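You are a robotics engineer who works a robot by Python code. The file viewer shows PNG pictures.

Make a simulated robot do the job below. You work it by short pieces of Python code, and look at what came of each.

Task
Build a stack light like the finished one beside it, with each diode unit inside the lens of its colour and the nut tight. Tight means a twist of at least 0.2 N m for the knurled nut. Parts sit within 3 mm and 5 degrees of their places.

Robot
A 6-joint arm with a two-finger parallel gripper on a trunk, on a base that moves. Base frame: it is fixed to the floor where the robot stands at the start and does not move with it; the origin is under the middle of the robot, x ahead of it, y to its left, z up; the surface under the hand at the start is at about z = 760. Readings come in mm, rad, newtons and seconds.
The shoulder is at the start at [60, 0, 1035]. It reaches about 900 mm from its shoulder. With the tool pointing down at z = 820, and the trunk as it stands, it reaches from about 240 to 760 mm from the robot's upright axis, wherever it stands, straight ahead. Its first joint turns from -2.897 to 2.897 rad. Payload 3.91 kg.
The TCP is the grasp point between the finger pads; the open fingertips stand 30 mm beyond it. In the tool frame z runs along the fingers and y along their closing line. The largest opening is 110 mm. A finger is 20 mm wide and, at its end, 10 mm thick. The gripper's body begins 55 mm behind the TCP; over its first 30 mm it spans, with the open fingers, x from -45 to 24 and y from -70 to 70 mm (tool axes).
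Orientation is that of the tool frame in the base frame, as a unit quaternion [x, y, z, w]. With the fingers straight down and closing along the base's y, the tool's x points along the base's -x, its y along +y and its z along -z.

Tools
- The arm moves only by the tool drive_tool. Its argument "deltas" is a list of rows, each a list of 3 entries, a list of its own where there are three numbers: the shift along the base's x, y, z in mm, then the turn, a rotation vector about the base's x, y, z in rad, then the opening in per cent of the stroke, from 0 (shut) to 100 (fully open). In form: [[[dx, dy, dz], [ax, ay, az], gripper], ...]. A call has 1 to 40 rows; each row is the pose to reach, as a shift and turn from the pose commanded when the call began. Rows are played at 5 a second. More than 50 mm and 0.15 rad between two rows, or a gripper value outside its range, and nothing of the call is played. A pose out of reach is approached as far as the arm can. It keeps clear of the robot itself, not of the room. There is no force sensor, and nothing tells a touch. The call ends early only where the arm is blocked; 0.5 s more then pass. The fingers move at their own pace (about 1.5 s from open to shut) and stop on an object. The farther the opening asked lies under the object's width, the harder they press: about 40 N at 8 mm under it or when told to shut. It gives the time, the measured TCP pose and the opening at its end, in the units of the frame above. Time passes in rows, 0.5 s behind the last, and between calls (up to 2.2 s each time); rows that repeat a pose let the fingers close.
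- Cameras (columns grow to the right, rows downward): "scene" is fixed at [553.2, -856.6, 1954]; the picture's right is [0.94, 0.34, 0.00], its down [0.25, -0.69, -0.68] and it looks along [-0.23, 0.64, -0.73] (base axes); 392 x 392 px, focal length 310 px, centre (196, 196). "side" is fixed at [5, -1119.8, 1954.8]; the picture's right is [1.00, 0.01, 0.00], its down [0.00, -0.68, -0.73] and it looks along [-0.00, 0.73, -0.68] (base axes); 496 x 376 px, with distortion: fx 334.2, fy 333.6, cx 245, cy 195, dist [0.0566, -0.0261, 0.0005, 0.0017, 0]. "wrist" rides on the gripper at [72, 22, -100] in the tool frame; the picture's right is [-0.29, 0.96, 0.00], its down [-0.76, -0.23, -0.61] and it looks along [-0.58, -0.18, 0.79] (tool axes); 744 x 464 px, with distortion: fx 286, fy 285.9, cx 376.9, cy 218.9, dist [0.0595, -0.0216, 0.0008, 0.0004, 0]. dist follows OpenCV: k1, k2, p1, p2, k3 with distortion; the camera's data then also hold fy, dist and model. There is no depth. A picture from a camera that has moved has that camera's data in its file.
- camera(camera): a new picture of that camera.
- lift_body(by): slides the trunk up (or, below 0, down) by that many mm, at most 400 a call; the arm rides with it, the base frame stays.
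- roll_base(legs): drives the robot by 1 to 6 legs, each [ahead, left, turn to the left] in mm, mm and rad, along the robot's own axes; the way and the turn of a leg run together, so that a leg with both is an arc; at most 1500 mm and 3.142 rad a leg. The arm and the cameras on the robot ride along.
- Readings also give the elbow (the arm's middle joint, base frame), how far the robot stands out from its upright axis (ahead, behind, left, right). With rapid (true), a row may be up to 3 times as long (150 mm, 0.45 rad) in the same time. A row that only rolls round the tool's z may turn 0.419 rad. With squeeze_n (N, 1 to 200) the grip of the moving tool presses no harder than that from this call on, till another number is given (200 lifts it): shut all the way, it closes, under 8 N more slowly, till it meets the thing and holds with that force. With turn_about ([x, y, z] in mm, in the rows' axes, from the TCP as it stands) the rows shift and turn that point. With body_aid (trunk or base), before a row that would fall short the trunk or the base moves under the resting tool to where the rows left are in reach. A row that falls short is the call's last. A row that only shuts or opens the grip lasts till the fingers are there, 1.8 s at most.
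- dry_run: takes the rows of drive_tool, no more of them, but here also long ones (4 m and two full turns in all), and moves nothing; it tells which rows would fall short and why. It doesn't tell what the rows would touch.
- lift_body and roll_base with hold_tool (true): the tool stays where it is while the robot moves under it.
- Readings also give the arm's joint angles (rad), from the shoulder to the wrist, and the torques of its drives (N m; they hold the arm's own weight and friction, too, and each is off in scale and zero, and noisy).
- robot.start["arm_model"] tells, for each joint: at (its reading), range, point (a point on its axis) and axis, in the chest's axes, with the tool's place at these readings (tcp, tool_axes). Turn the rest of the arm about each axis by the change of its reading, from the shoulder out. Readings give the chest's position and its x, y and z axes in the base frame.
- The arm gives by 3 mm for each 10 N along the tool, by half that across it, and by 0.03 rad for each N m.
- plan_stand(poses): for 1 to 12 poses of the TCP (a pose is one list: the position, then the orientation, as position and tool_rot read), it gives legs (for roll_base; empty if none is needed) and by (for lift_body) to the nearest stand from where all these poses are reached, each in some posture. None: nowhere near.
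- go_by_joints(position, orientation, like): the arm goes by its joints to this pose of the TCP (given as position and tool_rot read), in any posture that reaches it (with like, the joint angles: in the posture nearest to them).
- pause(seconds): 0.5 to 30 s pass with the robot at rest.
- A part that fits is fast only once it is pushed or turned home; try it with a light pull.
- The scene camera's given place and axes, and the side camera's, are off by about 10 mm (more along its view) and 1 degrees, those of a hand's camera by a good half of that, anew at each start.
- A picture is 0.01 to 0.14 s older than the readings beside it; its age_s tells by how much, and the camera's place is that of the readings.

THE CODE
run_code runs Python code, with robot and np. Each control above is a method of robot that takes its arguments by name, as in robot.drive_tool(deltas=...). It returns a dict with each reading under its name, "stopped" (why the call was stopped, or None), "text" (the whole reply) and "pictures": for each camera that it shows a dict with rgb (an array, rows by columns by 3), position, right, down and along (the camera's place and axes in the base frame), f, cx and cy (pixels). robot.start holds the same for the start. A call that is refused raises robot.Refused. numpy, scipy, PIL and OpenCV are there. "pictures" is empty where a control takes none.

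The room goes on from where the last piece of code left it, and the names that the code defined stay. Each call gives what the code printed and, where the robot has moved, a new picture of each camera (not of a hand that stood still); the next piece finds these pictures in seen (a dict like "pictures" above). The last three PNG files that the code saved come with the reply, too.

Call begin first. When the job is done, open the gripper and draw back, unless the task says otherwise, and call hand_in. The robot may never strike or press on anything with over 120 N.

Request:
begin()

```text
The code runs in /workdir/runs/start0.
time_s: 0.0
position: [360.8, 167.0, 1250.3]
tool_rot: [0.0, 1.0, 0.0, 0.0]
gripper_width: 110.0
joint angles: [-0.504, 0.113, 0.0, 1.201, 0.0, 1.827, 0.504]
joint torques: [0.41, -10.37, 0.21, -5.21, 0.02, 0.0, 0.07]
elbow: [72.5, 4.9, 1398.3]
trunk travel left (down, up): [-475.0, 115.0]
robot x, y, heading: [-2.6, -0.1, -0.0]
stands out: [414.0, 296.0, 296.0, 296.0]
chest position: [0.2, 0.1, 1035.0]
chest axes: [[1.0, 0.0, -0.0002], [0.0, 1.0, -0.0007], [0.0002, 0.0007, 1.0]]
at 0 s; pictures: scene, wrist, side
```

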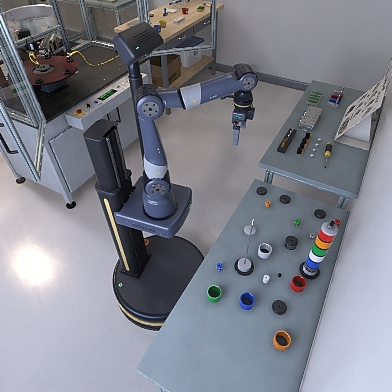

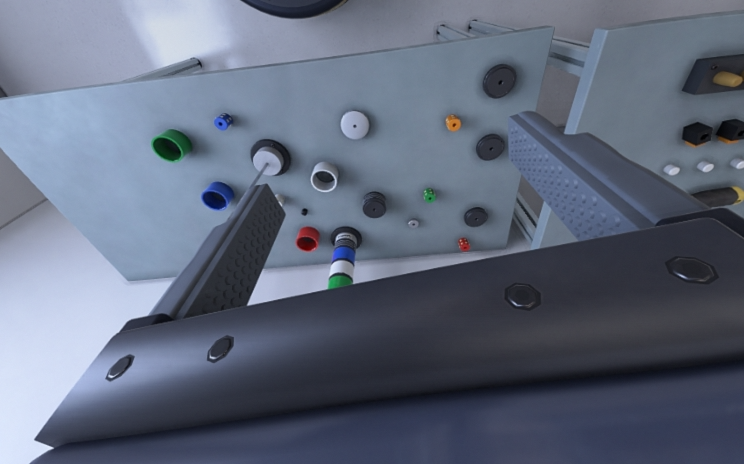

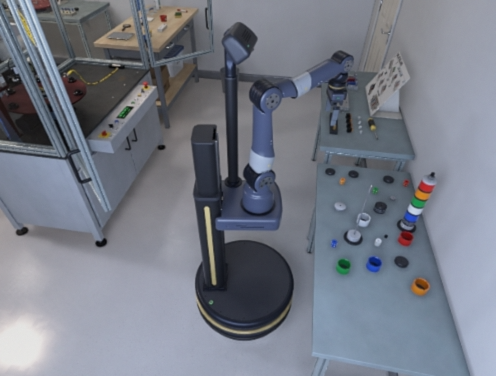

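```python
from PIL import Image
import cv2, json
print({k:v for k,v in robot.start.items() if k not in('pictures',)})
for n,p in robot.start['pictures'].items():
    print(n,{k:(v if k!='rgb' else v.shape) for k,v in p.items()})
def crop(p,box,s,name):
    im=Image.fromarray(p['rgb'] if isinstance(p,dict) else p).crop(box)
    im=im.resize((int(im.width*s),int(im.height*s)),Image.LANCZOS); im.save(name)
P=robot.start['pictures']
crop(P['scene'],(180,170,360,370),5,'a.png')
crop(P['side'],(300,150,460,320),6,'b.png')
crop(P['wrist'],(130,40,550,300),3,'c.png')
```

```text
{'stopped': None, 'text': 'time_s: 0.0\nposition: [360.8, 167.0, 1250.3]\ntool_rot: [0.0, 1.0, 0.0, 0.0]\ngripper_width: 110.0\njoint angles: [-0.504, 0.113, 0.0, 1.201, 0.0, 1.827, 0.504]\njoint torques: [0.41, -10.37, 0.21, -5.21, 0.02, 0.0, 0.07]\nelbow: [72.5, 4.9, 1398.3]\ntrunk travel left (down, up): [-475.0, 115.0]\nrobot x, y, heading: [-2.6, -0.1, -0.0]\nstands out: [414.0, 296.0, 296.0, 296.0]\nchest position: [0.2, 0.1, 1035.0]\nchest axes: [[1.0, 0.0, -0.0002], [0.0, 1.0, -0.0007], [0.0002, 0.0007, 1.0]]', 'time_s': 0.0, 'position': [360.8, 167.0, 1250.3], 'tool_rot': [0.0, 1.0, 0.0, 0.0], 'gripper_width': 110.0, 'joint angles': [-0.504, 0.113, 0.0, 1.201, 0.0, 1.827, 0.504], 'joint torques': [0.41, -10.37, 0.21, -5.21, 0.02, 0.0, 0.07], 'elbow': [72.5, 4.9, 1398.3], 'trunk travel left (down, up)': [-475.0, 115.0], 'robot x, y, heading': [-2.6, -0.1, -0.0], 'stands out': [414.0, 296.0, 296.0, 296.0], 'chest position': [0.2, 0.1, 1035.0], 'chest axes': [[1.0, 0.0, -0.0002], [0.0, 1.0, -0.0007], [0.0002, 0.0007, 1.0]], 'arm_model': {'at': [-0.50492, 0.1131, 0.0, 1.20114, 0.0, 1.82753, 0.50492], 'range': [[-2.86234, 2.86234], [-1.46608, 2.05949], [0.0, 0.0], [0.03491, 2.6529], [-2.86234, 2.86234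], [-2.00713, 2.00713], [-3.00197, 3.00197]], 'point': [[59.8, -0.6, -165.5], [59.8, -0.7, 0.2], [70.5, 5.1, 108.7], [69.6, 4.4, 365.2], [167.2, 58.4, 363.6], [360.6, 165.3, 421.7], [360.7, 165.3, 351.7]], 'axis': [[0.0002, 0.0007, -1.0], [-0.4837, 0.8752, 0.0005], [0.0, 0.0, 0.0], [-0.4837, 0.8752, 0.0005], [0.8465, 0.4677, 0.2544], [-0.4837, 0.8752, 0.0005], [0.0003, 0.0007, -1.0]], 'slides': [False, False, False, False, False, False, False], 'tcp': [360.7, 165.4, 216.7], 'tool_axes': [[-1.0, 0.0001, -0.0003], [0.0001, 1.0, 0.0007], [0.0003, 0.0007, -1.0]]}}
scene {'position': array([ 553.2, -856.6, 1954. ]), 'right': array([0.9411, 0.3381, 0.    ]), 'down': array([ 0.2482, -0.6907, -0.6792]), 'along': array([-0.2296,  0.6392, -0.734 ]), 'f': 309.6, 'cx': 196.0, 'cy': 196.0, 'age_s': 0.028, 'rgb': (392, 392, 3)}
wrist {'position': array([ 288.7,  189.1, 1350.4]), 'right': array([ 2.903e-01,  9.569e-01, -3.000e-04]), 'down': array([ 0.76  , -0.2304,  0.6076]), 'along': array([ 0.5815, -0.1766, -0.7942]), 'f': 286.0, 'cx': 376.9, 'cy': 218.9, 'fy': 285.9, 'dist': array([ 0.0595, -0.0216,  0.0008,  0.0004,  0.    ]), 'model': 'radial', 'age_s': 0.041, 'rgb': (464, 744, 3)}
side {'position': array([    5. , -1119.8,  1954.8]), 'right': array([1.   , 0.005, 0.   ]), 'down': array([ 0.0034, -0.6786, -0.7345]), 'along': array([-0.0037,  0.7345, -0.6786]), 'f': 334.2, 'cx': 245.0, 'cy': 195.0, 'fy': 333.6, 'dist': array([ 0.0566, -0.0261,  0.0005,  0.0017,  0.    ]), 'model': 'radial', 'age_s': 0.034, 'rgb': (376, 496, 3)}
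at 0 s; pictures: a.png, b.png, c.png
```

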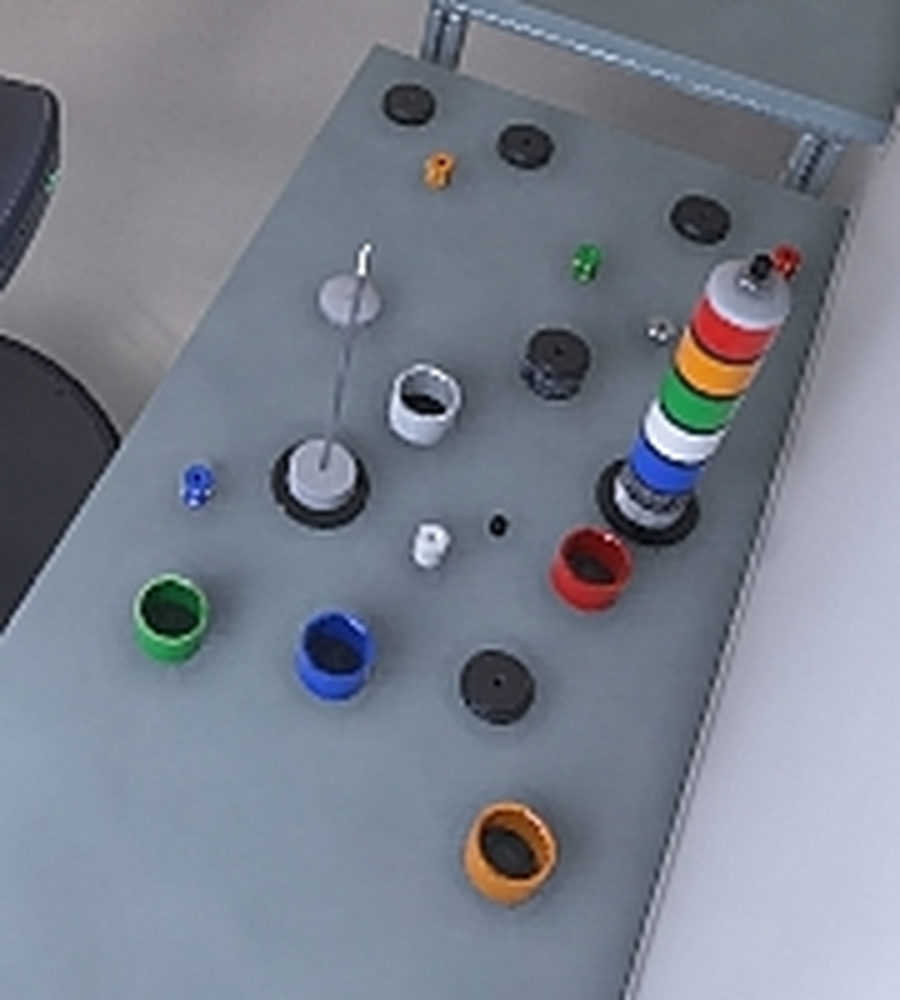

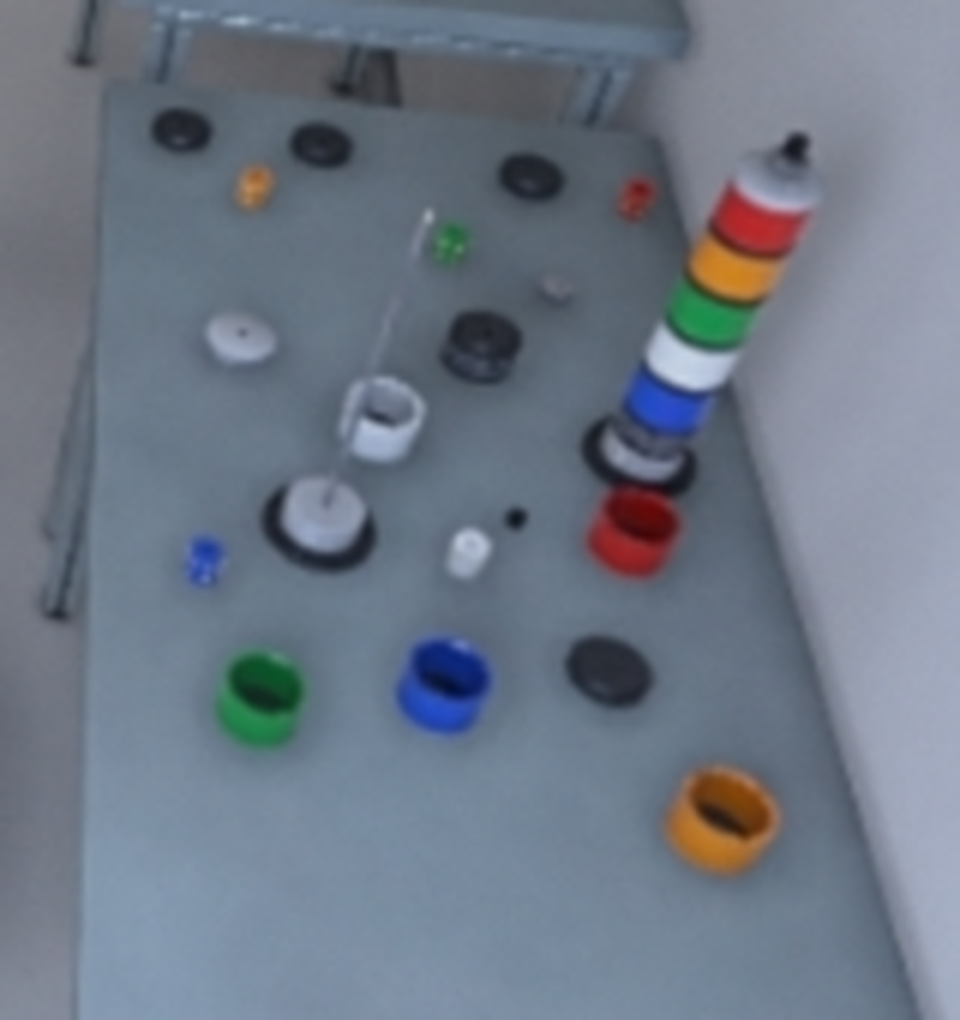

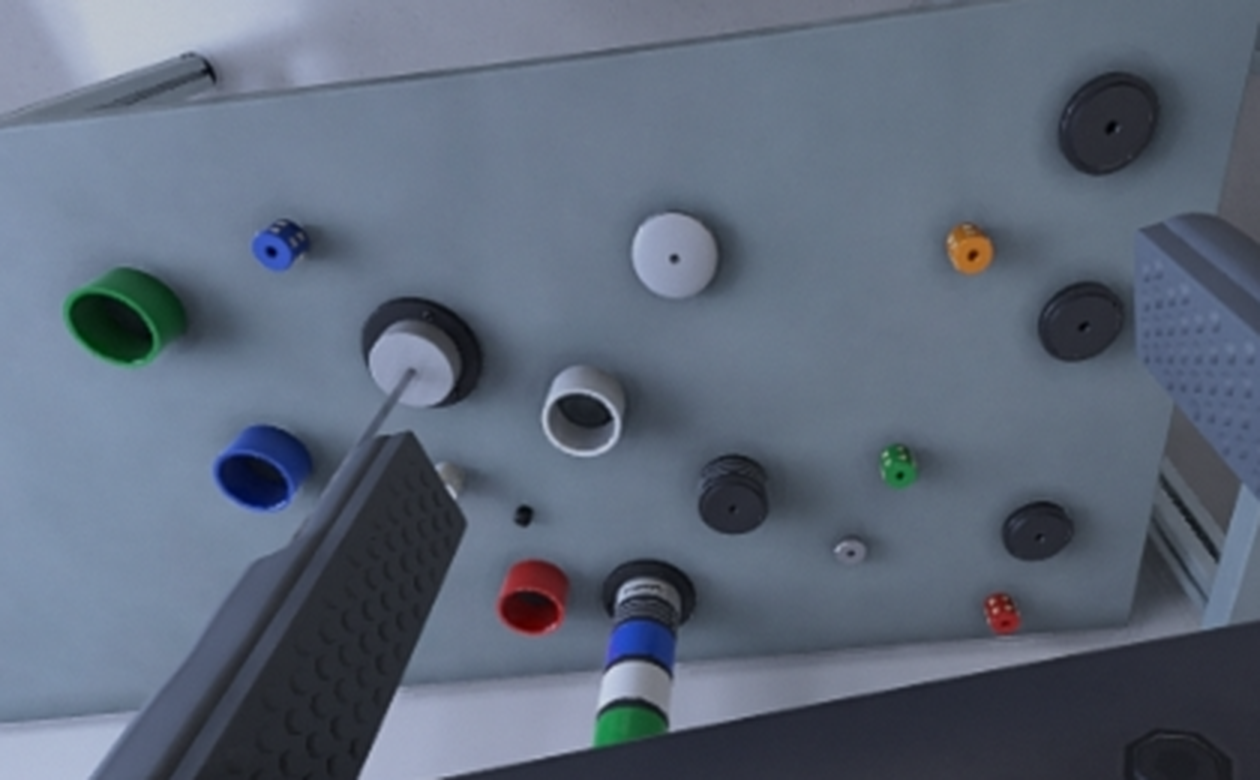

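```python
from scipy.spatial.transform import Rotation as Rot
def Kd(p):
    K=np.array([[p['f'],0,p['cx']],[0,p.get('fy',p['f']),p['cy']],[0,0,1.]]); d=np.array(p.get('dist',np.zeros(5)),float)
    return K,d
def camR(p):
    R=np.array([p['right'],p['down'],p['along']]).T
    U,S,V=np.linalg.svd(R); return U@V
def ray(p,uv):
    K,d=Kd(p); n=cv2.undistortPointsIter(np.array(uv,float).reshape(-1,1,2),K,d,None,None,(3,50,1e-9)).reshape(-1,2)
    r=np.c_[n,np.ones(len(n))]@camR(p).T
    return r/np.linalg.norm(r,axis=1)[:,None]
def bp(p,uv,z):
    r=ray(p,uv); o=np.array(p['position']); return (o+r*((z-o[2])/r[:,2])[:,None]).squeeze()
def proj(p,X):
    K,d=Kd(p); Xc=(np.array(X,float).reshape(-1,3)-p['position'])@camR(p)
    return cv2.projectPoints(Xc,np.zeros(3),np.zeros(3),K,d)[0].reshape(-1,2).squeeze()
def tri(obs):
    A=np.zeros((3,3));b=np.zeros(3)
    for p,uv in obs:
        r=ray(p,uv)[0];M=np.eye(3)-np.outer(r,r);A+=M;b+=M@p['position']
    X=np.linalg.solve(A,b); return X,[np.round(proj(p,X)-uv,1) for p,uv in obs]
np.set_printoptions(precision=2,suppress=True,linewidth=160)
W=lambda x,y:(130+x/3,40+y/3); S=lambda x,y:(180+x/5,170+y/5); D=lambda x,y:(300+x/6,150+y/6)
pts={'rodbase':(W(412,373),S(323,466),D(328,500)),'lid':(W(674,258),S(350,294),D(241,333)),'d1':(W(1112,128),S(410,101),D(182,127)),'d2':(W(1084,326),S(526,143),D(322,141)),'d3':(W(1039,537),S(701,216),D(532,172)),
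'buzz':(W(732,509),S(558,351),D(484,333)),'nut':(W(850,552),S(659,329),D(556,287)),'Lg':(W(110,325),S(171,604),D(262,680)),'Lb':(W(254,480),S(336,643),D(447,668)),'Lw':(W(581,420),S(426,392),D(385,402)),'Lr':(W(531,610),S(594,557),D(637,513)),
'ub':(W(271,252),S(198,476),D(206,548)),'uo':(W(972,255),S(440,162),D(256,177)),'ug':(W(900,475),S(587,254),D(452,234)),'ur':(W(1005,622),S(787,254),D(638,188)),'cap':(W(523,518),S(498,522),D(516,515))}
for k,v in pts.items():
    print(k,*tri([(P['wrist'],v[0]),(P['scene'],v[1]),(P['side'],v[2])]))
for k,v in {'tip':(S(366,246),D(429,212)),'reftop':(S(762,262),D(798,140)),'Lo':(S(513,838),D(724,800)),'d4':(S(497,682),D(610,666)),'uw':(S(432,535),D(471,540))}.items():
    print(k,*tri([(P['scene'],v[0]),(P['side'],v[1])]))
print(bp(P['wrist'],W(648,597),765))
```

```text
rodbase [ 503.09 -121.45  779.34] [array([2.6, 3.3]), array([-2.2, -3.2]), array([1.2, 2.9])]
lid [483.99  85.02 755.21] [array([1.9, 2.9]), array([-1.7, -2.5]), array([0.9, 2.4])]
d1 [489.94 381.   738.81] [array([0.5, 1.6]), array([-0.5, -2.4]), array([0.6, 2.3])]
d2 [618.68 356.06 743.32] [array([0.4, 0. ]), array([-0.6, -2.4]), array([1.2, 2.2])]
d3 [799.24 305.4  751.63] [array([ 0.1, -1.1]), array([-1. , -2.4]), array([2. , 1.7])]
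buzz [679.47  65.96 778.48] [array([1.2, 0.2]), array([-1.9, -2.3]), array([2.3, 2. ])]
nut [770.23 146.04 753.69] [array([ 0.7, -0.1]), array([-1.6, -2.7]), array([2.2, 2.2])]
Lg [ 414.87 -291.72  788.07] [array([5.1, 5.3]), array([-3.1, -3.7]), array([1.2, 3. ])]
Lb [ 548.01 -279.26  787.08] [array([3.3, 3.1]), array([-3.2, -3.5]), array([2., 3.])]
Lw [572.54 -18.94 780.48] [array([2.2, 2.7]), array([-2.2, -2.8]), array([1.4, 2.7])]
Lr [ 731.87 -134.95  785.5 ] [array([1.8, 1.2]), array([-3. , -3.1]), array([2.8, 2.7])]
ub [ 402.3  -165.76  776.43] [array([4., 5.]), array([-2.5, -3.3]), array([0.9, 2.8])]
uo [536.79 281.98 760.12] [array([0.9, 1.3]), array([-0.9, -2.5]), array([0.9, 2.4])]
ug [693.96 202.87 765.4 ] [array([ 0.7, -0.2]), array([-1.3, -2.3]), array([1.9, 1.9])]
ur [876.37 264.75 768.79] [array([ 0.5, -0.8]), array([-1.5, -2.2]), array([2.4, 1.5])]
cap [ 656.06 -112.69  756.61] [array([1.9, 1.6]), array([-2.6, -2.8]), array([2.2, 2.5])]
tip [ 507.51 -109.78 1065.3 ] [array([-0.3, -2.5]), array([0.9, 2.1])]
reftop [ 785.3   -19.58 1055.72] [array([-0.4, -2.1]), array([0.9, 1.7])]
Lo [ 715.17 -364.    758.69] [array([-1.1, -4.4]), array([2.7, 3.4])]
d4 [ 687.57 -239.85  738.1 ] [array([-0.8, -3.6]), array([2. , 2.9])]
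uw [ 612.41 -138.89  756.38] [array([-0.6, -3.3]), array([1.7, 2.7])]
[758.8  -41.54 765.  ]
at 0 s; pictures: none, as the robot has not moved
```

```python
import pickle
st={'p':np.array(robot.start['position']),'R':Rot.from_quat(robot.start['tool_rot']),'g':100.,'last':robot.start}
Rdown=Rot.from_quat([0,1,0,0])
def ori(yaw=0,tilt=0):
    # yaw: heading of camera->tcp side (deg); tilt>0: fingers lean back toward camera side (camera on top)
    return Rot.from_euler('z',yaw,degrees=True)*Rot.from_euler('y',tilt,degrees=True)*Rdown
def rows_to(wps,step=40,astep=0.12,p0=None,R0=None,g0=None):
    p0=st['p'] if p0 is None else p0; R0=st['R'] if R0 is None else R0
    out=[];p=p0;R=R0;g=st['g'] if g0 is None else g0
    for w in wps:
        p1=np.array(w[0],float) if w[0] is not None else p; R1=w[1] if len(w)>1 and w[1] is not None else R; g1=w[2] if len(w)>2 and w[2] is not None else g
        s=w[3] if len(w)>3 else step
        rv=(R1*R.inv()).as_rotvec()
        n=max(1,int(np.ceil(np.linalg.norm(p1-p)/s-1e-9)),int(np.ceil(np.linalg.norm(rv)/astep-1e-9)))
        for i in range(1,n+1):
            out.append((p+(p1-p)*i/n,Rot.from_rotvec(rv*i/n)*R,g1))
        p,R,g=p1,R1,g1
    return out
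def rel(rows):
    return [[list(map(float,p-st['p'])),list(map(float,(R*st['R'].inv()).as_rotvec())),float(g)] for p,R,g in rows]
def play(rows,quiet=False,**kw):
    r=None
    for i in range(0,len(rows),40):
        ch=rows[i:i+40]
        r=robot.drive_tool(deltas=rel(ch),**kw); st['last']=r
        st['p'],st['R'],st['g']=ch[-1]
        e=np.array(r['position'])-st['p']; ea=(Rot.from_quat(r['tool_rot'])*st['R'].inv()).as_rotvec()
        if r['stopped']:
            print('STOPPED',r['text']); st['p']=np.array(r['position']); st['R']=Rot.from_quat(r['tool_rot']); raise RuntimeError('stopped')
    if not quiet: print('pos',r['position'],'err',e,'aerr(mrad)',ea*1000,'w',r['gripper_width'],'q',r['joint angles'],'tq',r['joint torques'])
    return r
def go(p=None,R=None,g=None,step=40,astep=0.12,**kw):
    return play(rows_to([(p,R,g)],step,astep),**kw)
shots={}
def snap(name,cam='wrist'):
    r=robot.camera(camera=cam); p=r['pictures'][cam]; 
    L=r if 'position' in r else st['last']
    p=dict(p); p['tp']=np.array(L['position']);p['tq']=np.array(L['tool_rot']);p['w']=L['gripper_width'];p['q']=L['joint angles']
    shots[name]=p; return p
print(ori(0,60).as_matrix())
r=robot.camera(camera='wrist'); print(r['text'],r.keys())
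snap('s0')
r=go([480,-60,1220]); print(r['text'],r['pictures'].keys()); snap('s1')
r=go([480,-300,1200],ori(20)); snap('s2')
Image.fromarray(shots['s1']['rgb']).save('a.png')
```

```text
[[-0.5   0.   -0.87]
 [ 0.    1.    0.  ]
 [ 0.87  0.   -0.5 ]]
taken dict_keys(['stopped', 'text', 'taken', 'pictures'])
pos [478.6, -61.0, 1222.5] err [-1.4 -1.   2.5] aerr(mrad) [0. 2. 0.] w 110.0 q [0.145, 0.326, 0.0, 1.044, 0.0, 1.773, -0.145] tq [0.11, -16.07, 0.23, -5.18, -0.13, -0.05, 0.07]
time_s: 2.0
position: [478.6, -61.0, 1222.5]
tool_rot: [0.0, 1.0, 0.0, -0.001]
gripper_width: 110.0
joint angles: [0.145, 0.326, 0.0, 1.044, 0.0, 1.773, -0.145]
joint torques: [0.11, -16.07, 0.23, -5.18, -0.13, -0.05, 0.07]
elbow: [145.4, -13.6, 1386.9]
joints allow a turn about the tool's z of: [3.142, -2.793]
trunk travel left (down, up): [-475.0, 115.0]
robot x, y, heading: [-2.6, -0.1, -0.0]
stands out: [524.0, 296.0, 296.0, 296.0]
chest position: [0.5, -0.2, 1035.0]
chest axes: [[1.0, 0.0, -0.0005], [0.0, 1.0, -0.0004], [0.0005, 0.0004, 1.0]] dict_keys([])
pos [482.7, -297.1, 1201.6] err [2.7 2.9 1.6] aerr(mrad) [-1.97 -0.35 -1.34] w 110.0 q [0.613, 0.607, 0.0, 0.709, 0.0, 1.824, -0.96] tq [0.22, -21.94, 0.36, -5.04, -0.12, -0.04, 0.06]
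at 5 s; pictures: scene, wrist, side, a.png
```

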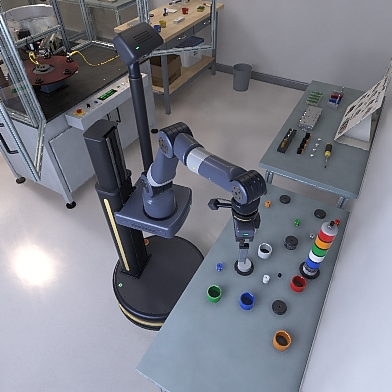

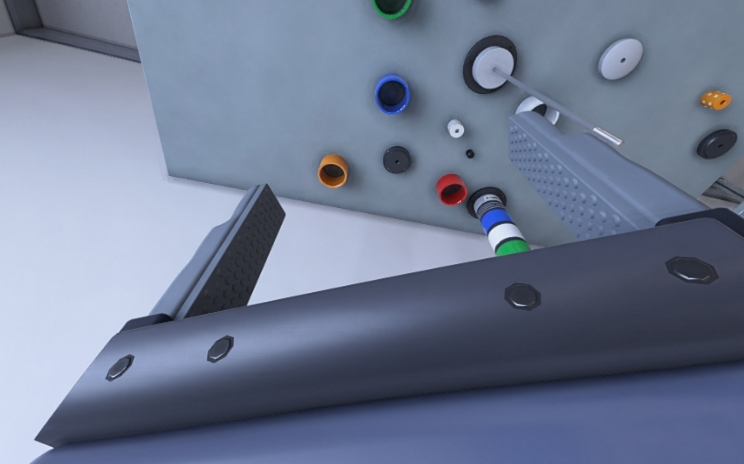

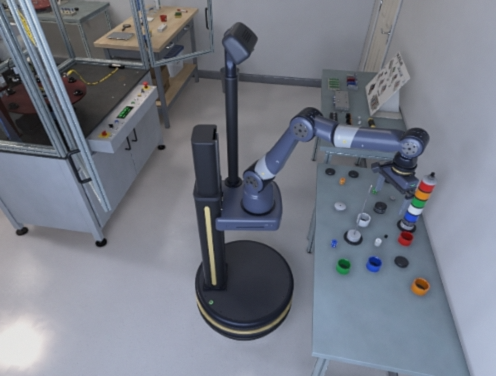

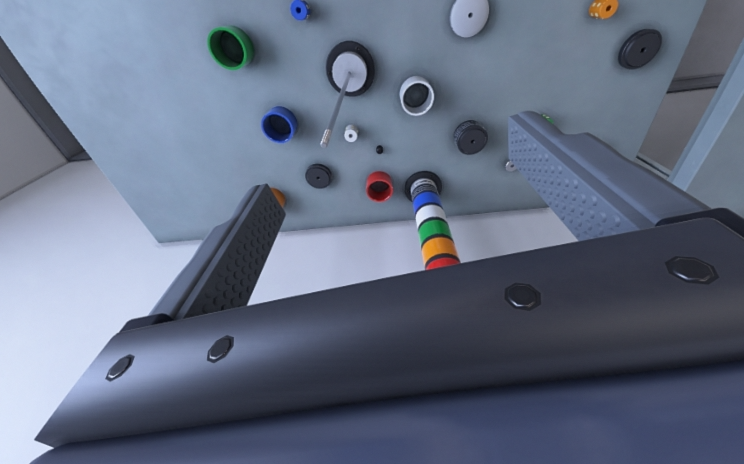

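```python
go([420,-250,1200],ori(-10)); snap('s3')
go([420,0,1200],ori(-30,-15)); snap('s4')
go([560,-30,1220],ori(0,-20)); snap('s5')
go([660,-30,1200],ori(0,-20)); snap('s6')
go([520,200,1180],ori(0,0)); snap('s7')
for n,k in zip('abc',['s4','s5','s6']): Image.fromarray(shots[k]['rgb']).save(n+'.png')
```

```text
pos [421.3, -251.2, 1201.1] err [ 1.3 -1.2  1.1] aerr(mrad) [4.16 1.64 2.27] w 110.0 q [0.609, 0.37, 0.0, 1.051, 0.002, 1.723, -0.435] tq [0.38, -16.29, 0.11, -5.38, 0.02, -0.02, 0.01]
pos [421.4, -2.0, 1200.8] err [ 1.4 -2.   0.8] aerr(mrad) [-6.07  1.61 -1.91] w 110.0 q [-0.08, 0.023, 0.0, 1.457, -0.154, 1.447, 0.609] tq [-0.04, -8.3, 0.19, -5.69, -0.12, -0.17, 0.08]
pos [560.6, -30.3, 1222.1] err [ 0.6 -0.3  2.1] aerr(mrad) [-1.97  1.34 -0.35] w 110.0 q [0.07, 0.346, 0.0, 1.058, 0.021, 1.391, -0.07] tq [0.13, -17.16, 0.3, -5.61, -0.01, -0.27, 0.08]
pos [661.0, -30.2, 1200.5] err [ 1.  -0.2  0.5] aerr(mrad) [-3.59  5.28 -2.66] w 110.0 q [0.059, 0.653, 0.0, 0.675, 0.017, 1.468, -0.058] tq [0.04, -23.24, 0.22, -5.43, 0.0, -0.4, 0.06]
pos [520.6, 199.8, 1181.8] err [ 0.6 -0.2  1.8] aerr(mrad) [-6. -4. -4.] w 110.0 q [-0.412, 0.548, 0.0, 0.855, -0.007, 1.737, 0.414] tq [0.66, -19.65, 0.26, -5.35, -0.02, 0.06, 0.0]
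at 13 s; pictures: scene, wrist, side, a.png, b.png, c.png
```

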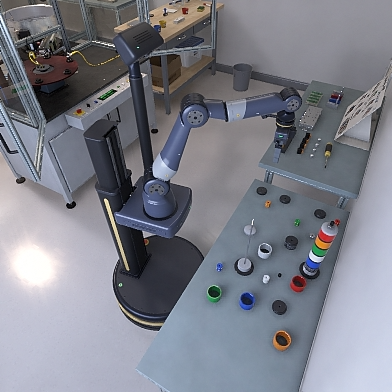

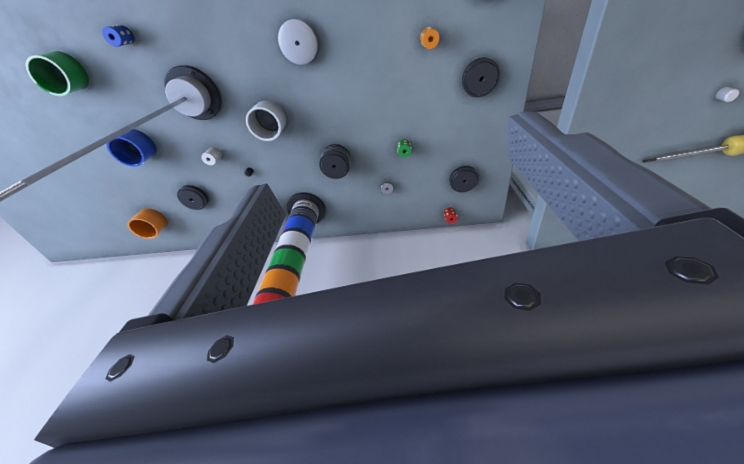

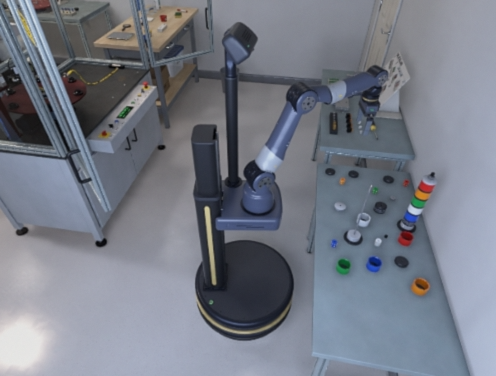

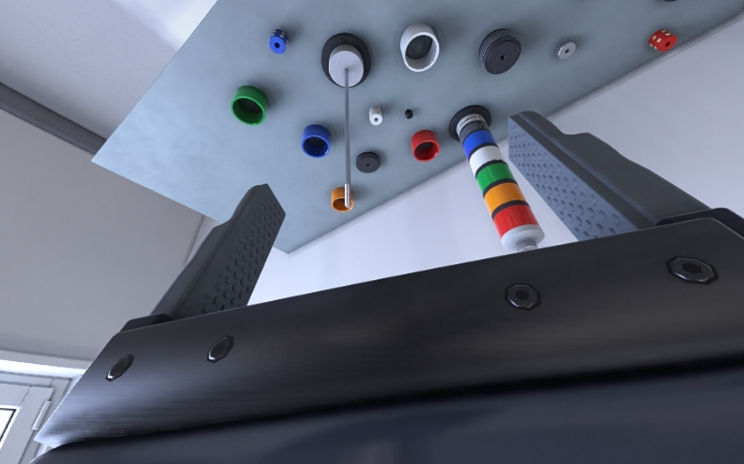

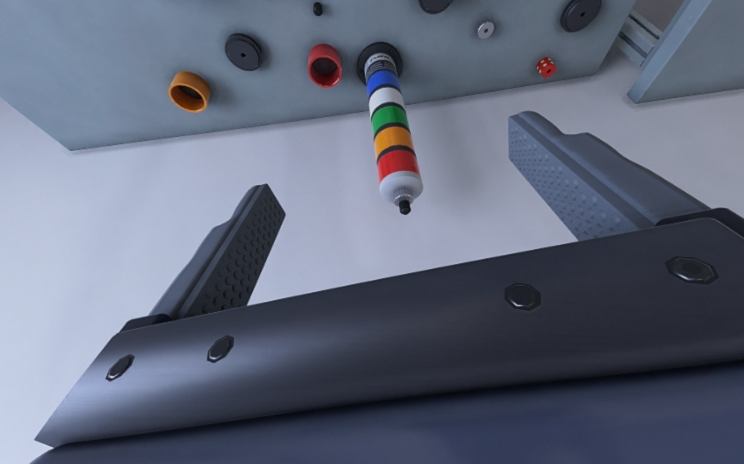

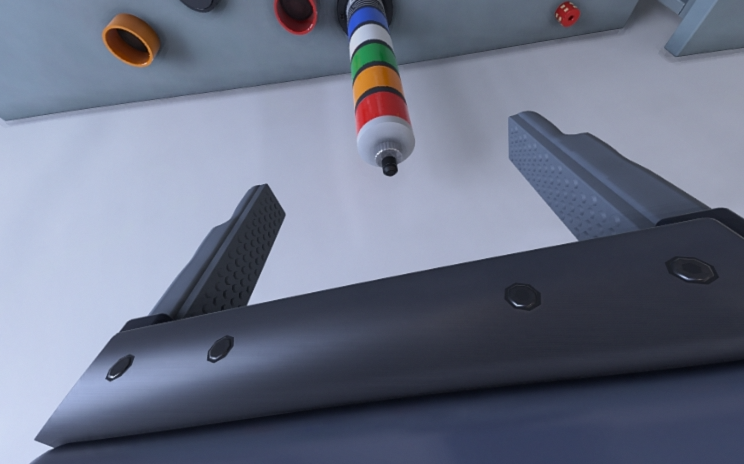

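```python
go([680,-35,1180],ori(0,-10)); go([700,-35,1110],ori(0,-15)); snap('s8')
go([700,-35,1180],ori(0,0)); go([640,190,1150],ori(0,0));go([640,190,940],ori(0,0)); snap('s9')
go([720,190,900],ori(0,5)); snap('s10')
crop(shots['s8'],(250,0,500,300),3.5,'a.png')
crop(shots['s9'],(0,0,744,300),2,'b.png')
crop(shots['s10'],(0,0,744,300),2,'c.png')
```

```text
pos [679.8, -34.9, 1180.4] err [-0.2  0.1  0.4] aerr(mrad) [1.99 2.27 0.17] w 110.0 q [0.061, 0.874, 0.0, 0.332, 0.012, 1.761, -0.059] tq [-0.07, -26.9, 0.25, -5.12, -0.08, -0.23, 0.08]
pos [699.4, -35.0, 1112.4] err [-0.6  0.   2.4] aerr(mrad) [-2.24  3.17  1.72] w 110.0 q [0.061, 0.836, 0.0, 0.618, 0.016, 1.429, -0.063] tq [0.54, -26.52, 0.29, -5.2, 0.09, -0.32, 0.03]
pos [700.0, -35.0, 1154.4] err [  0.    0.  -25.6] aerr(mrad) [   0.   -100.02    2.  ] w 110.0 q [0.059, 1.075, 0.0, 0.03, 0.009, 1.937, -0.056] tq [0.42, -28.66, 0.25, -5.1, 0.01, -0.02, 0.05]
pos [639.0, 189.2, 1124.4] err [ -1.   -0.8 -25.6] aerr(mrad) [  0.   -96.02   0.  ] w 110.0 q [-0.326, 0.841, 0.0, 0.553, -0.03, 1.653, 0.321] tq [0.61, -26.47, 0.24, -5.43, 0.04, -0.07, 0.01]
pos [637.0, 191.7, 914.6] err [ -3.    1.7 -25.4] aerr(mrad) [  0.   -96.02   0.  ] w 110.0 q [-0.33, 0.97, 0.0, 0.958, -0.035, 1.117, 0.344] tq [0.42, -27.67, 0.19, -4.58, -0.02, -0.13, -0.02]
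pos [718.5, 192.8, 875.6] err [ -1.5   2.8 -24.4] aerr(mrad) [  -3.91 -101.27    2.17] w 110.0 q [-0.284, 1.363, 0.0, 0.291, -0.007, 1.475, 0.284] tq [-0.08, -32.48, 0.11, -5.03, -0.13, -0.05, 0.07]
at 22 s; pictures: scene, wrist, side, a.png, b.png, c.png
```

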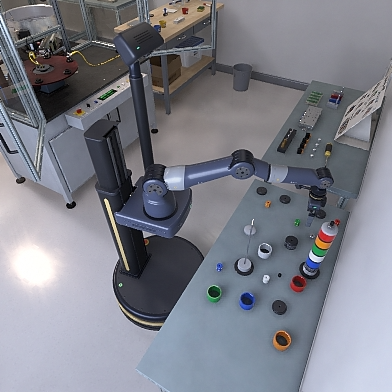

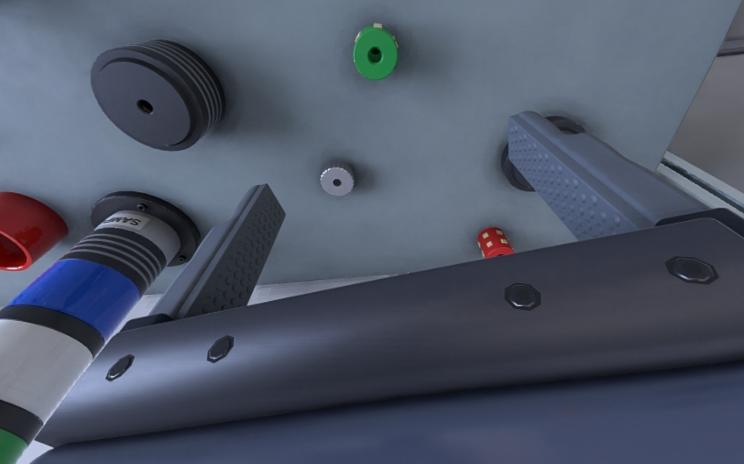

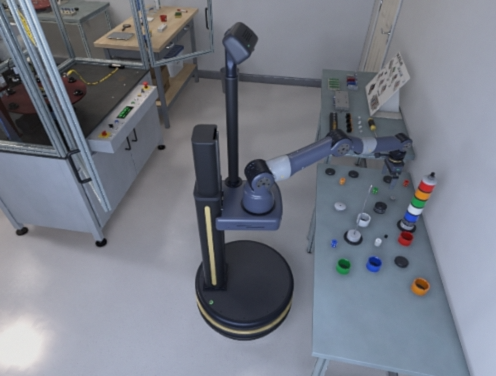

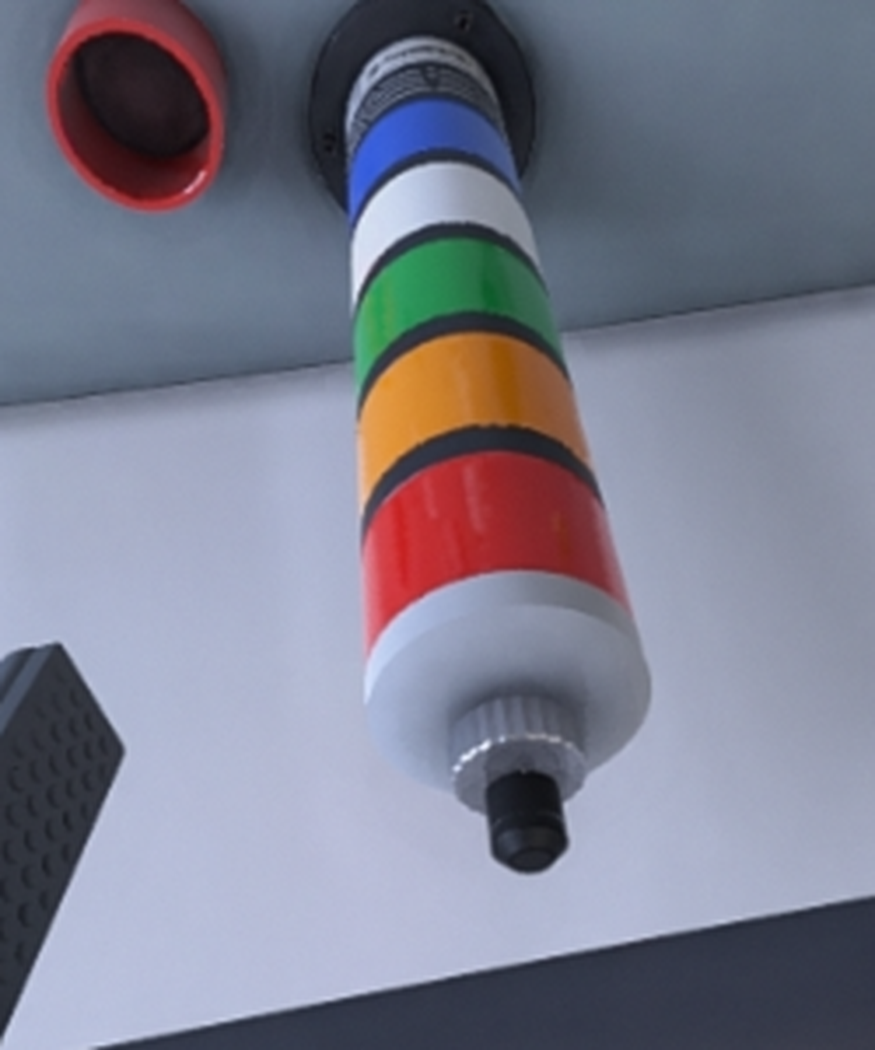

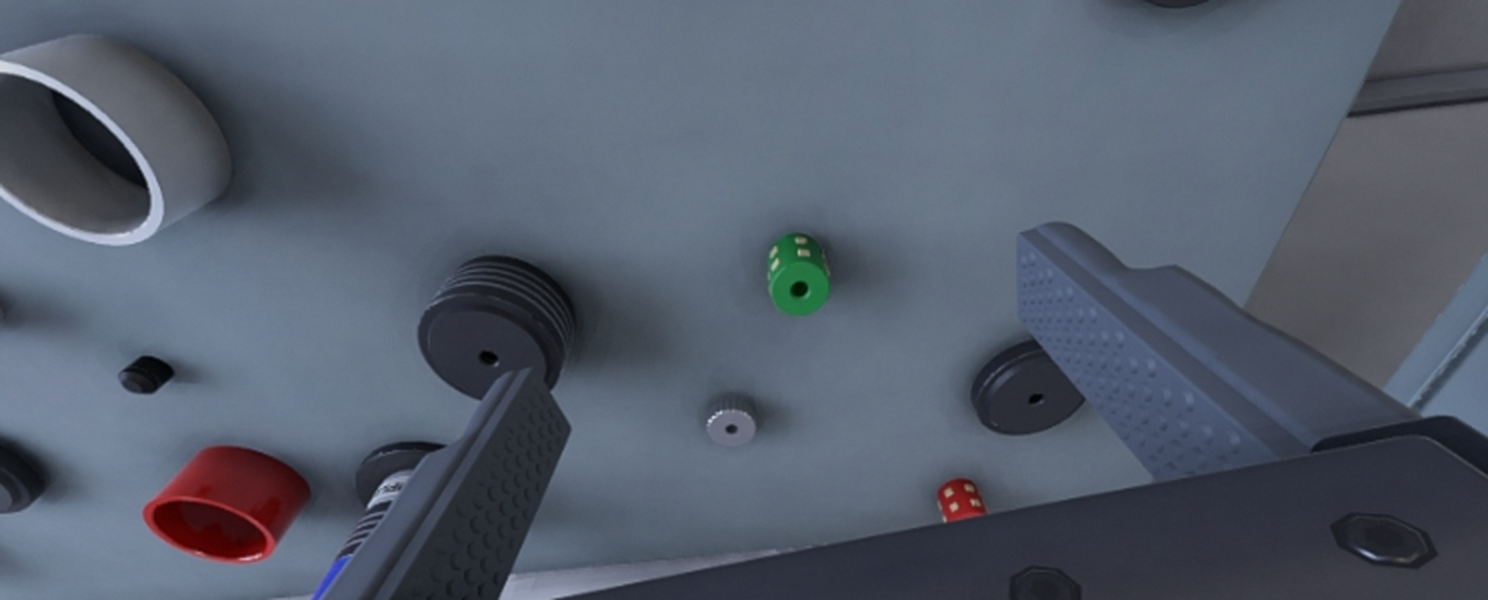

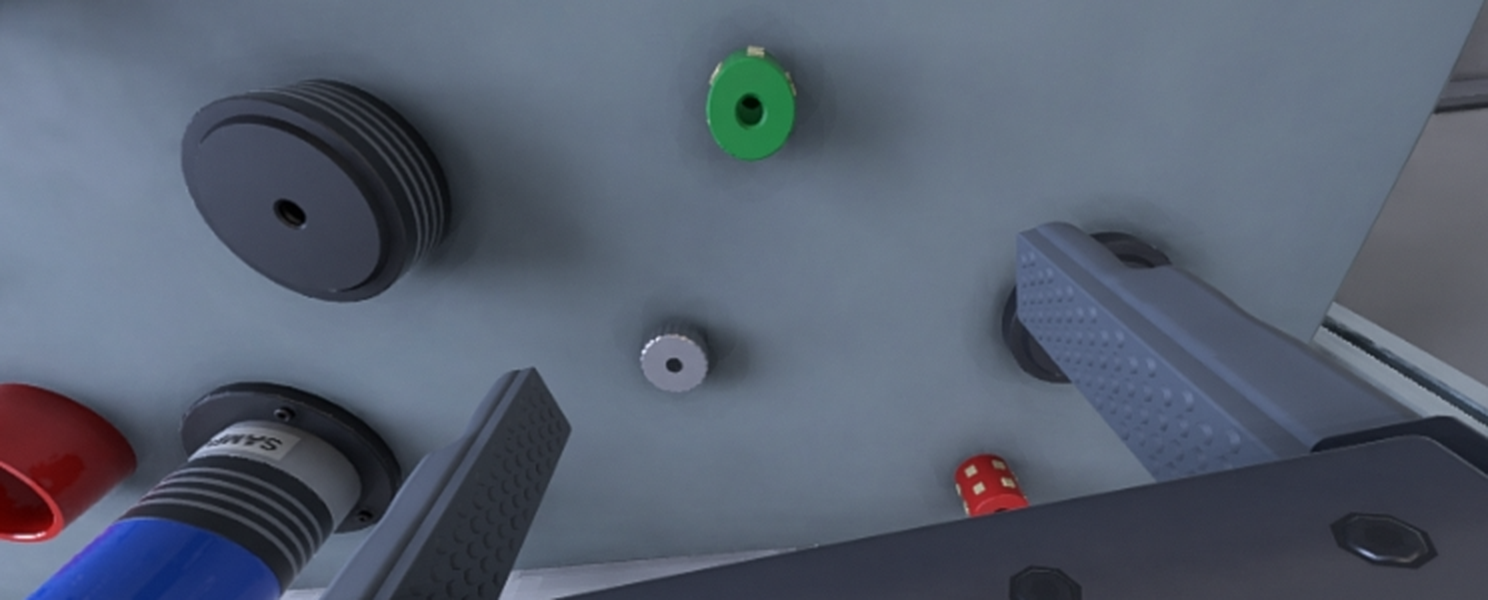

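```python
def sync():
    r=st['last']; st['p']=np.array(r['position']); st['R']=Rot.from_quat(r['tool_rot'])
sync()
r=robot.dry_run(deltas=rel(rows_to([([900,190,1000],ori(0,0))]))); print(r)
r=robot.dry_run(deltas=rel(rows_to([([600,190,1000],ori(0,0))]))); print(r)
```

```text
{'stopped': None, 'text': 'would fall short: row 1, 2, 3, 4, 5, 6 (row 1: joint 3 at its end (1 is at the shoulder); short by 19.0 mm and 0.0 rad; no clear posture reaches the last pose from here; it does with the base 300.0 mm ahead and 0.0 to the left; with body_aid the robot looks for a place from which the rows are in reach)', 'would fall short': 'row 1, 2, 3, 4, 5, 6 (row 1: joint 3 at its end (1 is at the shoulder); short by 19.0 mm and 0.0 rad; no clear posture reaches the last pose from here; it does with the base 300.0 mm ahead and 0.0 to the left; with body_aid the robot looks for a place from which the rows are in reach)', 'pictures': {}}
{'stopped': None, 'text': 'every row is in reach', 'every row is in reach': '', 'pictures': {}}
at 22 s; pictures: scene, wrist, side
```

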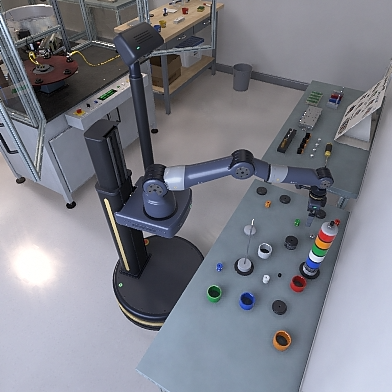

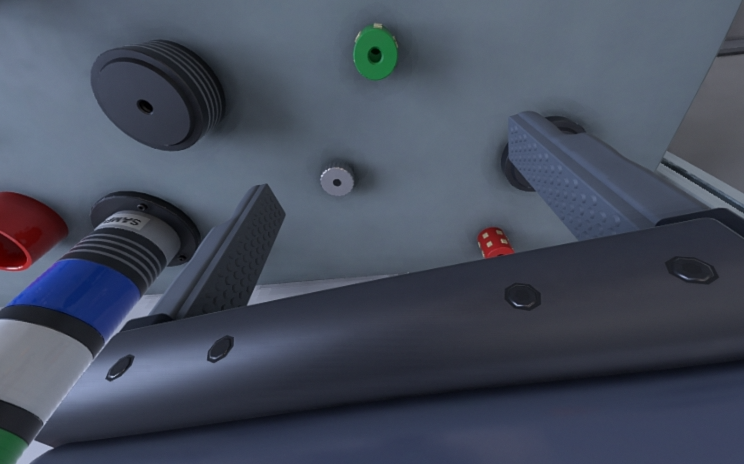

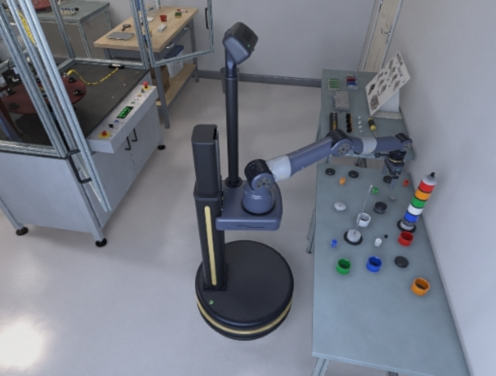

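```python
def play(rows,quiet=False,check=True,tol=(7,0.04),**kw):
    r=None
    for i in range(0,len(rows),40):
        ch=rows[i:i+40]
        if check:
            d=robot.dry_run(deltas=rel(ch))
            if 'every row is in reach' not in d['text']: raise RuntimeError(d['text'])
        r=robot.drive_tool(deltas=rel(ch),**kw); st['last']=r
        st['p'],st['R'],st['g']=ch[-1]
        e=np.array(r['position'])-st['p']; ea=(Rot.from_quat(r['tool_rot'])*st['R'].inv()).as_rotvec()
        if r['stopped']:
            print('STOPPED',r['text']); sync(); raise RuntimeError('stopped')
        if np.linalg.norm(e)>tol[0] or np.linalg.norm(ea)>tol[1]:
            print('OFF',e,ea,r['text']); raise RuntimeError('off')
    if not quiet: print('pos',r['position'],'err',e,'aerr',ea*1000,'w',r['gripper_width'],'q',np.array(r['joint angles'])[[0,1,3,4,5,6]],'tq',np.array(r['joint torques'])[[0,1,3,4,5,6]])
    return r
def ori2(head,tilt):
    # fingers point toward heading 'head' (deg), tilted from vertical by tilt, camera on top
    return ori(head+180,tilt)
go([600,230,930],ori(0,0)); snap('s11')
go([560,260,900],ori(50,10)); snap('s12')
go([600,200,900],ori(110,15)); snap('s13')
go([560,200,900],ori(150,15)); snap('s14')
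go([540,200,930],ori(40,10))
go([520,200,900],ori(-50,15)); snap('s15')
go([520,200,900],ori(-100,15)); snap('s16')
go([450,150,900],ori(0,15)); snap('s17')
for n,k in zip('abc',['s12','s14','s16']): Image.fromarray(shots[k]['rgb']).save(n+'.png')
```

```text
pos [602.5, 225.1, 927.8] err [ 2.5 -4.9 -2.2] aerr [2. 2. 2.] w 110.0 q [-0.39  0.95  0.96  0.01  1.24  0.39] tq [  0.6  -26.58  -4.9    0.15   0.05  -0.01]
pos [558.7, 257.3, 898.9] err [-1.3 -2.7 -1.1] aerr [ 0.79  6.95 -0.65] w 110.0 q [-0.5   1.01  0.93 -0.06  1.36 -0.36] tq [  0.82 -26.97  -4.62  -0.02   0.23   0.  ]
pos [600.4, 194.3, 899.2] err [ 0.4 -5.7 -0.8] aerr [-4.42  7.38 -4.63] w 110.0 q [-0.44  0.97  1.02 -0.28  1.19 -1.37] tq [  0.09 -26.57  -4.69  -0.55   0.11   0.07]
pos [560.0, 196.3, 899.7] err [ 0.  -3.7 -0.3] aerr [-1.39  4.73  0.88] w 110.0 q [-0.46  0.81  1.35 -0.28  0.86 -1.99] tq [  0.36 -23.19  -4.45  -0.23  -0.01   0.06]
pos [541.0, 196.0, 929.9] err [ 1.  -4.  -0.1] aerr [-1.23  1.91 -1.3 ] w 110.0 q [-0.41  0.86  1.12 -0.05  1.33 -0.27] tq [  0.05 -24.7   -4.67  -0.23   0.23   0.  ]
pos [519.8, 195.6, 899.3] err [-0.2 -4.4 -0.7] aerr [-0.    1.99 -4.78] w 110.0 q [-0.3   0.83  1.3   0.27  1.12  1.05] tq [  0.09 -23.6   -4.24   0.24   0.22   0.06]
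pos [519.8, 195.7, 899.8] err [-0.2 -4.3 -0.2] aerr [-1.67 -6.44 -3.53] w 110.0 q [-0.31  0.73  1.49  0.32  0.81  1.85] tq [  0.05 -22.07  -3.74   0.32  -0.15  -0.02]
pos [451.3, 146.3, 898.2] err [ 1.3 -3.7 -1.8] aerr [ 3.97  1.06 -0.52] w 110.0 q [-0.32  0.72  1.51  0.09  1.16  0.27] tq [  0.15 -20.73  -3.54   0.17   0.22   0.08]
at 42 s; pictures: scene, wrist, side, a.png, b.png, c.png
```

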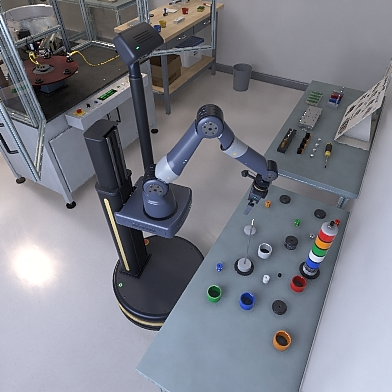

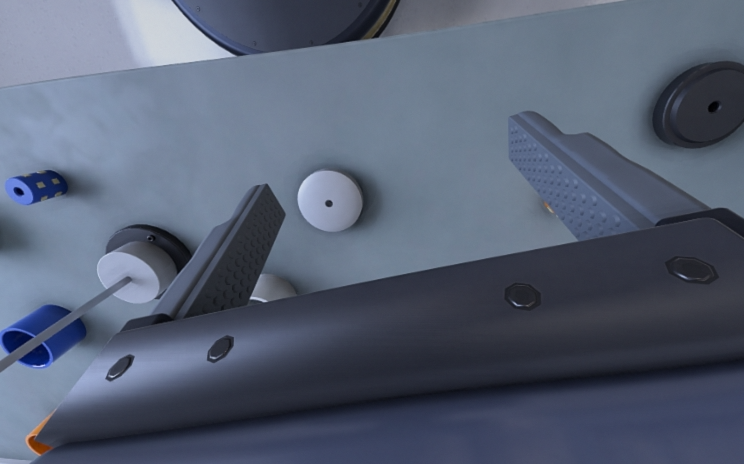

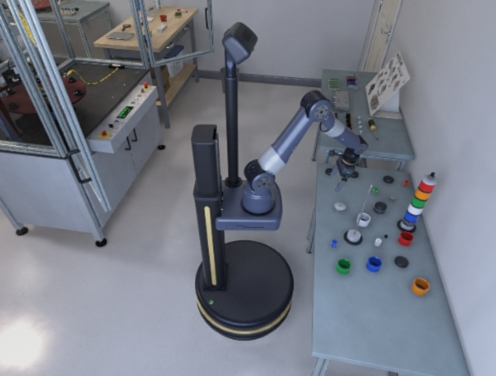

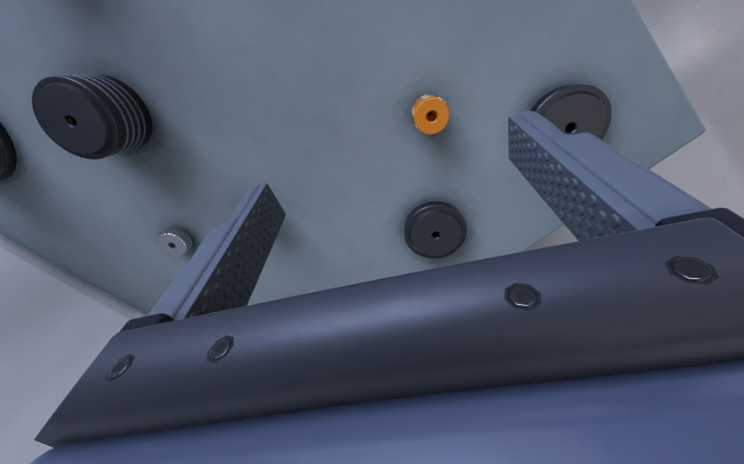

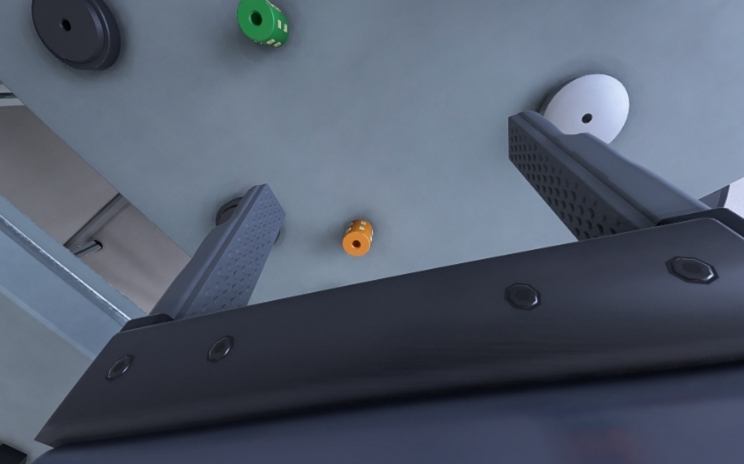

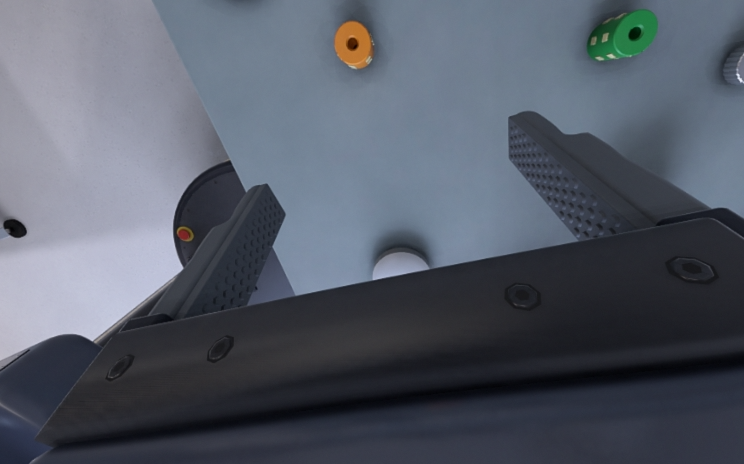

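```python
from scipy.optimize import least_squares
from scipy import ndimage as ndi
gm=np.zeros((464,744),np.uint8)
cv2.fillPoly(gm,[np.array([(30,464),(30,436),(118,325),(150,310),(205,228),(232,205),(250,181),(270,180),(290,214),(256,298),(572,237),(505,162),(505,112),(530,106),(562,129),(592,129),(680,203),(744,205),(744,464)])],1)
man={'lid':[('s1',None),('s7',(297,43)),('s14',(587,118)),('s17',(329,203)),('s0',W(674,258))],
'buzz':[('s10',(145,106)),('s12',(71,121)),('s9',(244,179))],
'nut':[('s10',(337,182.5)),('s12',(172,244)),('s9',(365.5,214.5))],
'ug':[('s10',(375,55)),('s14',(256,18)),('s16',(635,33)),('s9',(400,145))],
'uo':[('s12',(431,116)),('s14',(356,243)),('s16',(352,43))],
'd1':[('s12',(571,127)),('s17',(714,106)),('s0',W(1112,128))],
'd2':[('s12',(436,235)),('s14',(66,25)),('s0',W(1084,326))],
'd3':[('s9',(518,199)),('s0',W(1039,537)),('s7',(464,181))],
'd4':[('s2',(397,161)),('s5',(243,55)),('s7',(191,199))],
'ub':[('s17',(19,192)),('s0',W(271,252)),('s7',(112,36))],
'ur':[('s0',W(1005,622)),('s7',(451,218)),('s6',(571,17))],
'uw':[('s7',(208,158)),('s2',(456,131)),('s1',(351,135))]}
X0={}
for k,v in man.items():
    X,e=tri([(shots[s],uv) for s,uv in v if uv is not None]); X0[k]=X; print(k,X,e)
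# nominal mount
def toolT(p): return p['tp'],Rot.from_quat(p['tq'])
for s in ['s0','s1','s12','s14']:
    p=shots[s];t,R=toolT(p);print(R.inv().apply(p['position']-t),(R.inv()*Rot.from_matrix(camR(p))).as_rotvec()*1000)
```

```text
lid [472.24  83.08 771.81] [array([-1.5,  4.3]), array([-13.1,  12.7]), array([-3.8, -1.1]), array([-1.4,  0.7])]
buzz [657.74  68.32 801.88] [array([-7.2,  2.4]), array([12.3,  3.9]), array([-2.8,  1.1])]
nut [745.63 146.27 780.73] [array([-5.9,  0.8]), array([7.7, 3.1]), array([-1.9,  1. ])]
ug [677.26 199.68 797.12] [array([-5.7, 16.6]), array([-1.6, 23.6]), array([-16.6,  13.1]), array([-1.5, 10. ])]
uo [523.02 280.18 760.53] [array([0.4, 9.6]), array([-1. , -1.9]), array([-5.8, 11.3])]
d1 [469.89 360.85 790.01] [array([4.2, 5.2]), array([-3.1, -1.5]), array([-2. ,  0.5])]
d2 [ 510.54  213.93 1029.45] [array([181. , -77.4]), array([ -816.6, -7402. ]), array([-47.7,  45.9])]
d3 [773.52 299.63 783.05] [array([-0.7,  2.1]), array([ 0.2, -0.8]), array([ 0. , -0.1])]
d4 [ 656.75 -246.58  777.77] [array([ 0.8, -1.5]), array([-1.,  2.]), array([1.1, 0.1])]
ub [ 388.49 -151.32  798.34] [array([-0.9, -3.6]), array([1.3, 0.2]), array([-1. ,  2.1])]
ur [843.66 259.57 802.45] [array([ 0.2, -0.4]), array([-0.4,  0.4]), array([0.2, 0.1])]
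uw [ 587.76 -147.14  788.84] [array([1.6, 1.8]), array([ 1.1, -1.6]), array([-1.3, -0.1])]
[  72.1   22.1 -100.1] [-449.37 -606.43 1789.93]
[ 71.9   22.7  -98.16] [-450.55 -605.91 1788.09]
[ 72.95  22.89 -98.28] [-446.12 -606.48 1791.14]
[ 70.75  21.91 -98.62] [-451.36 -606.69 1789.69]
at 42 s; pictures: none, as the robot has not moved
```

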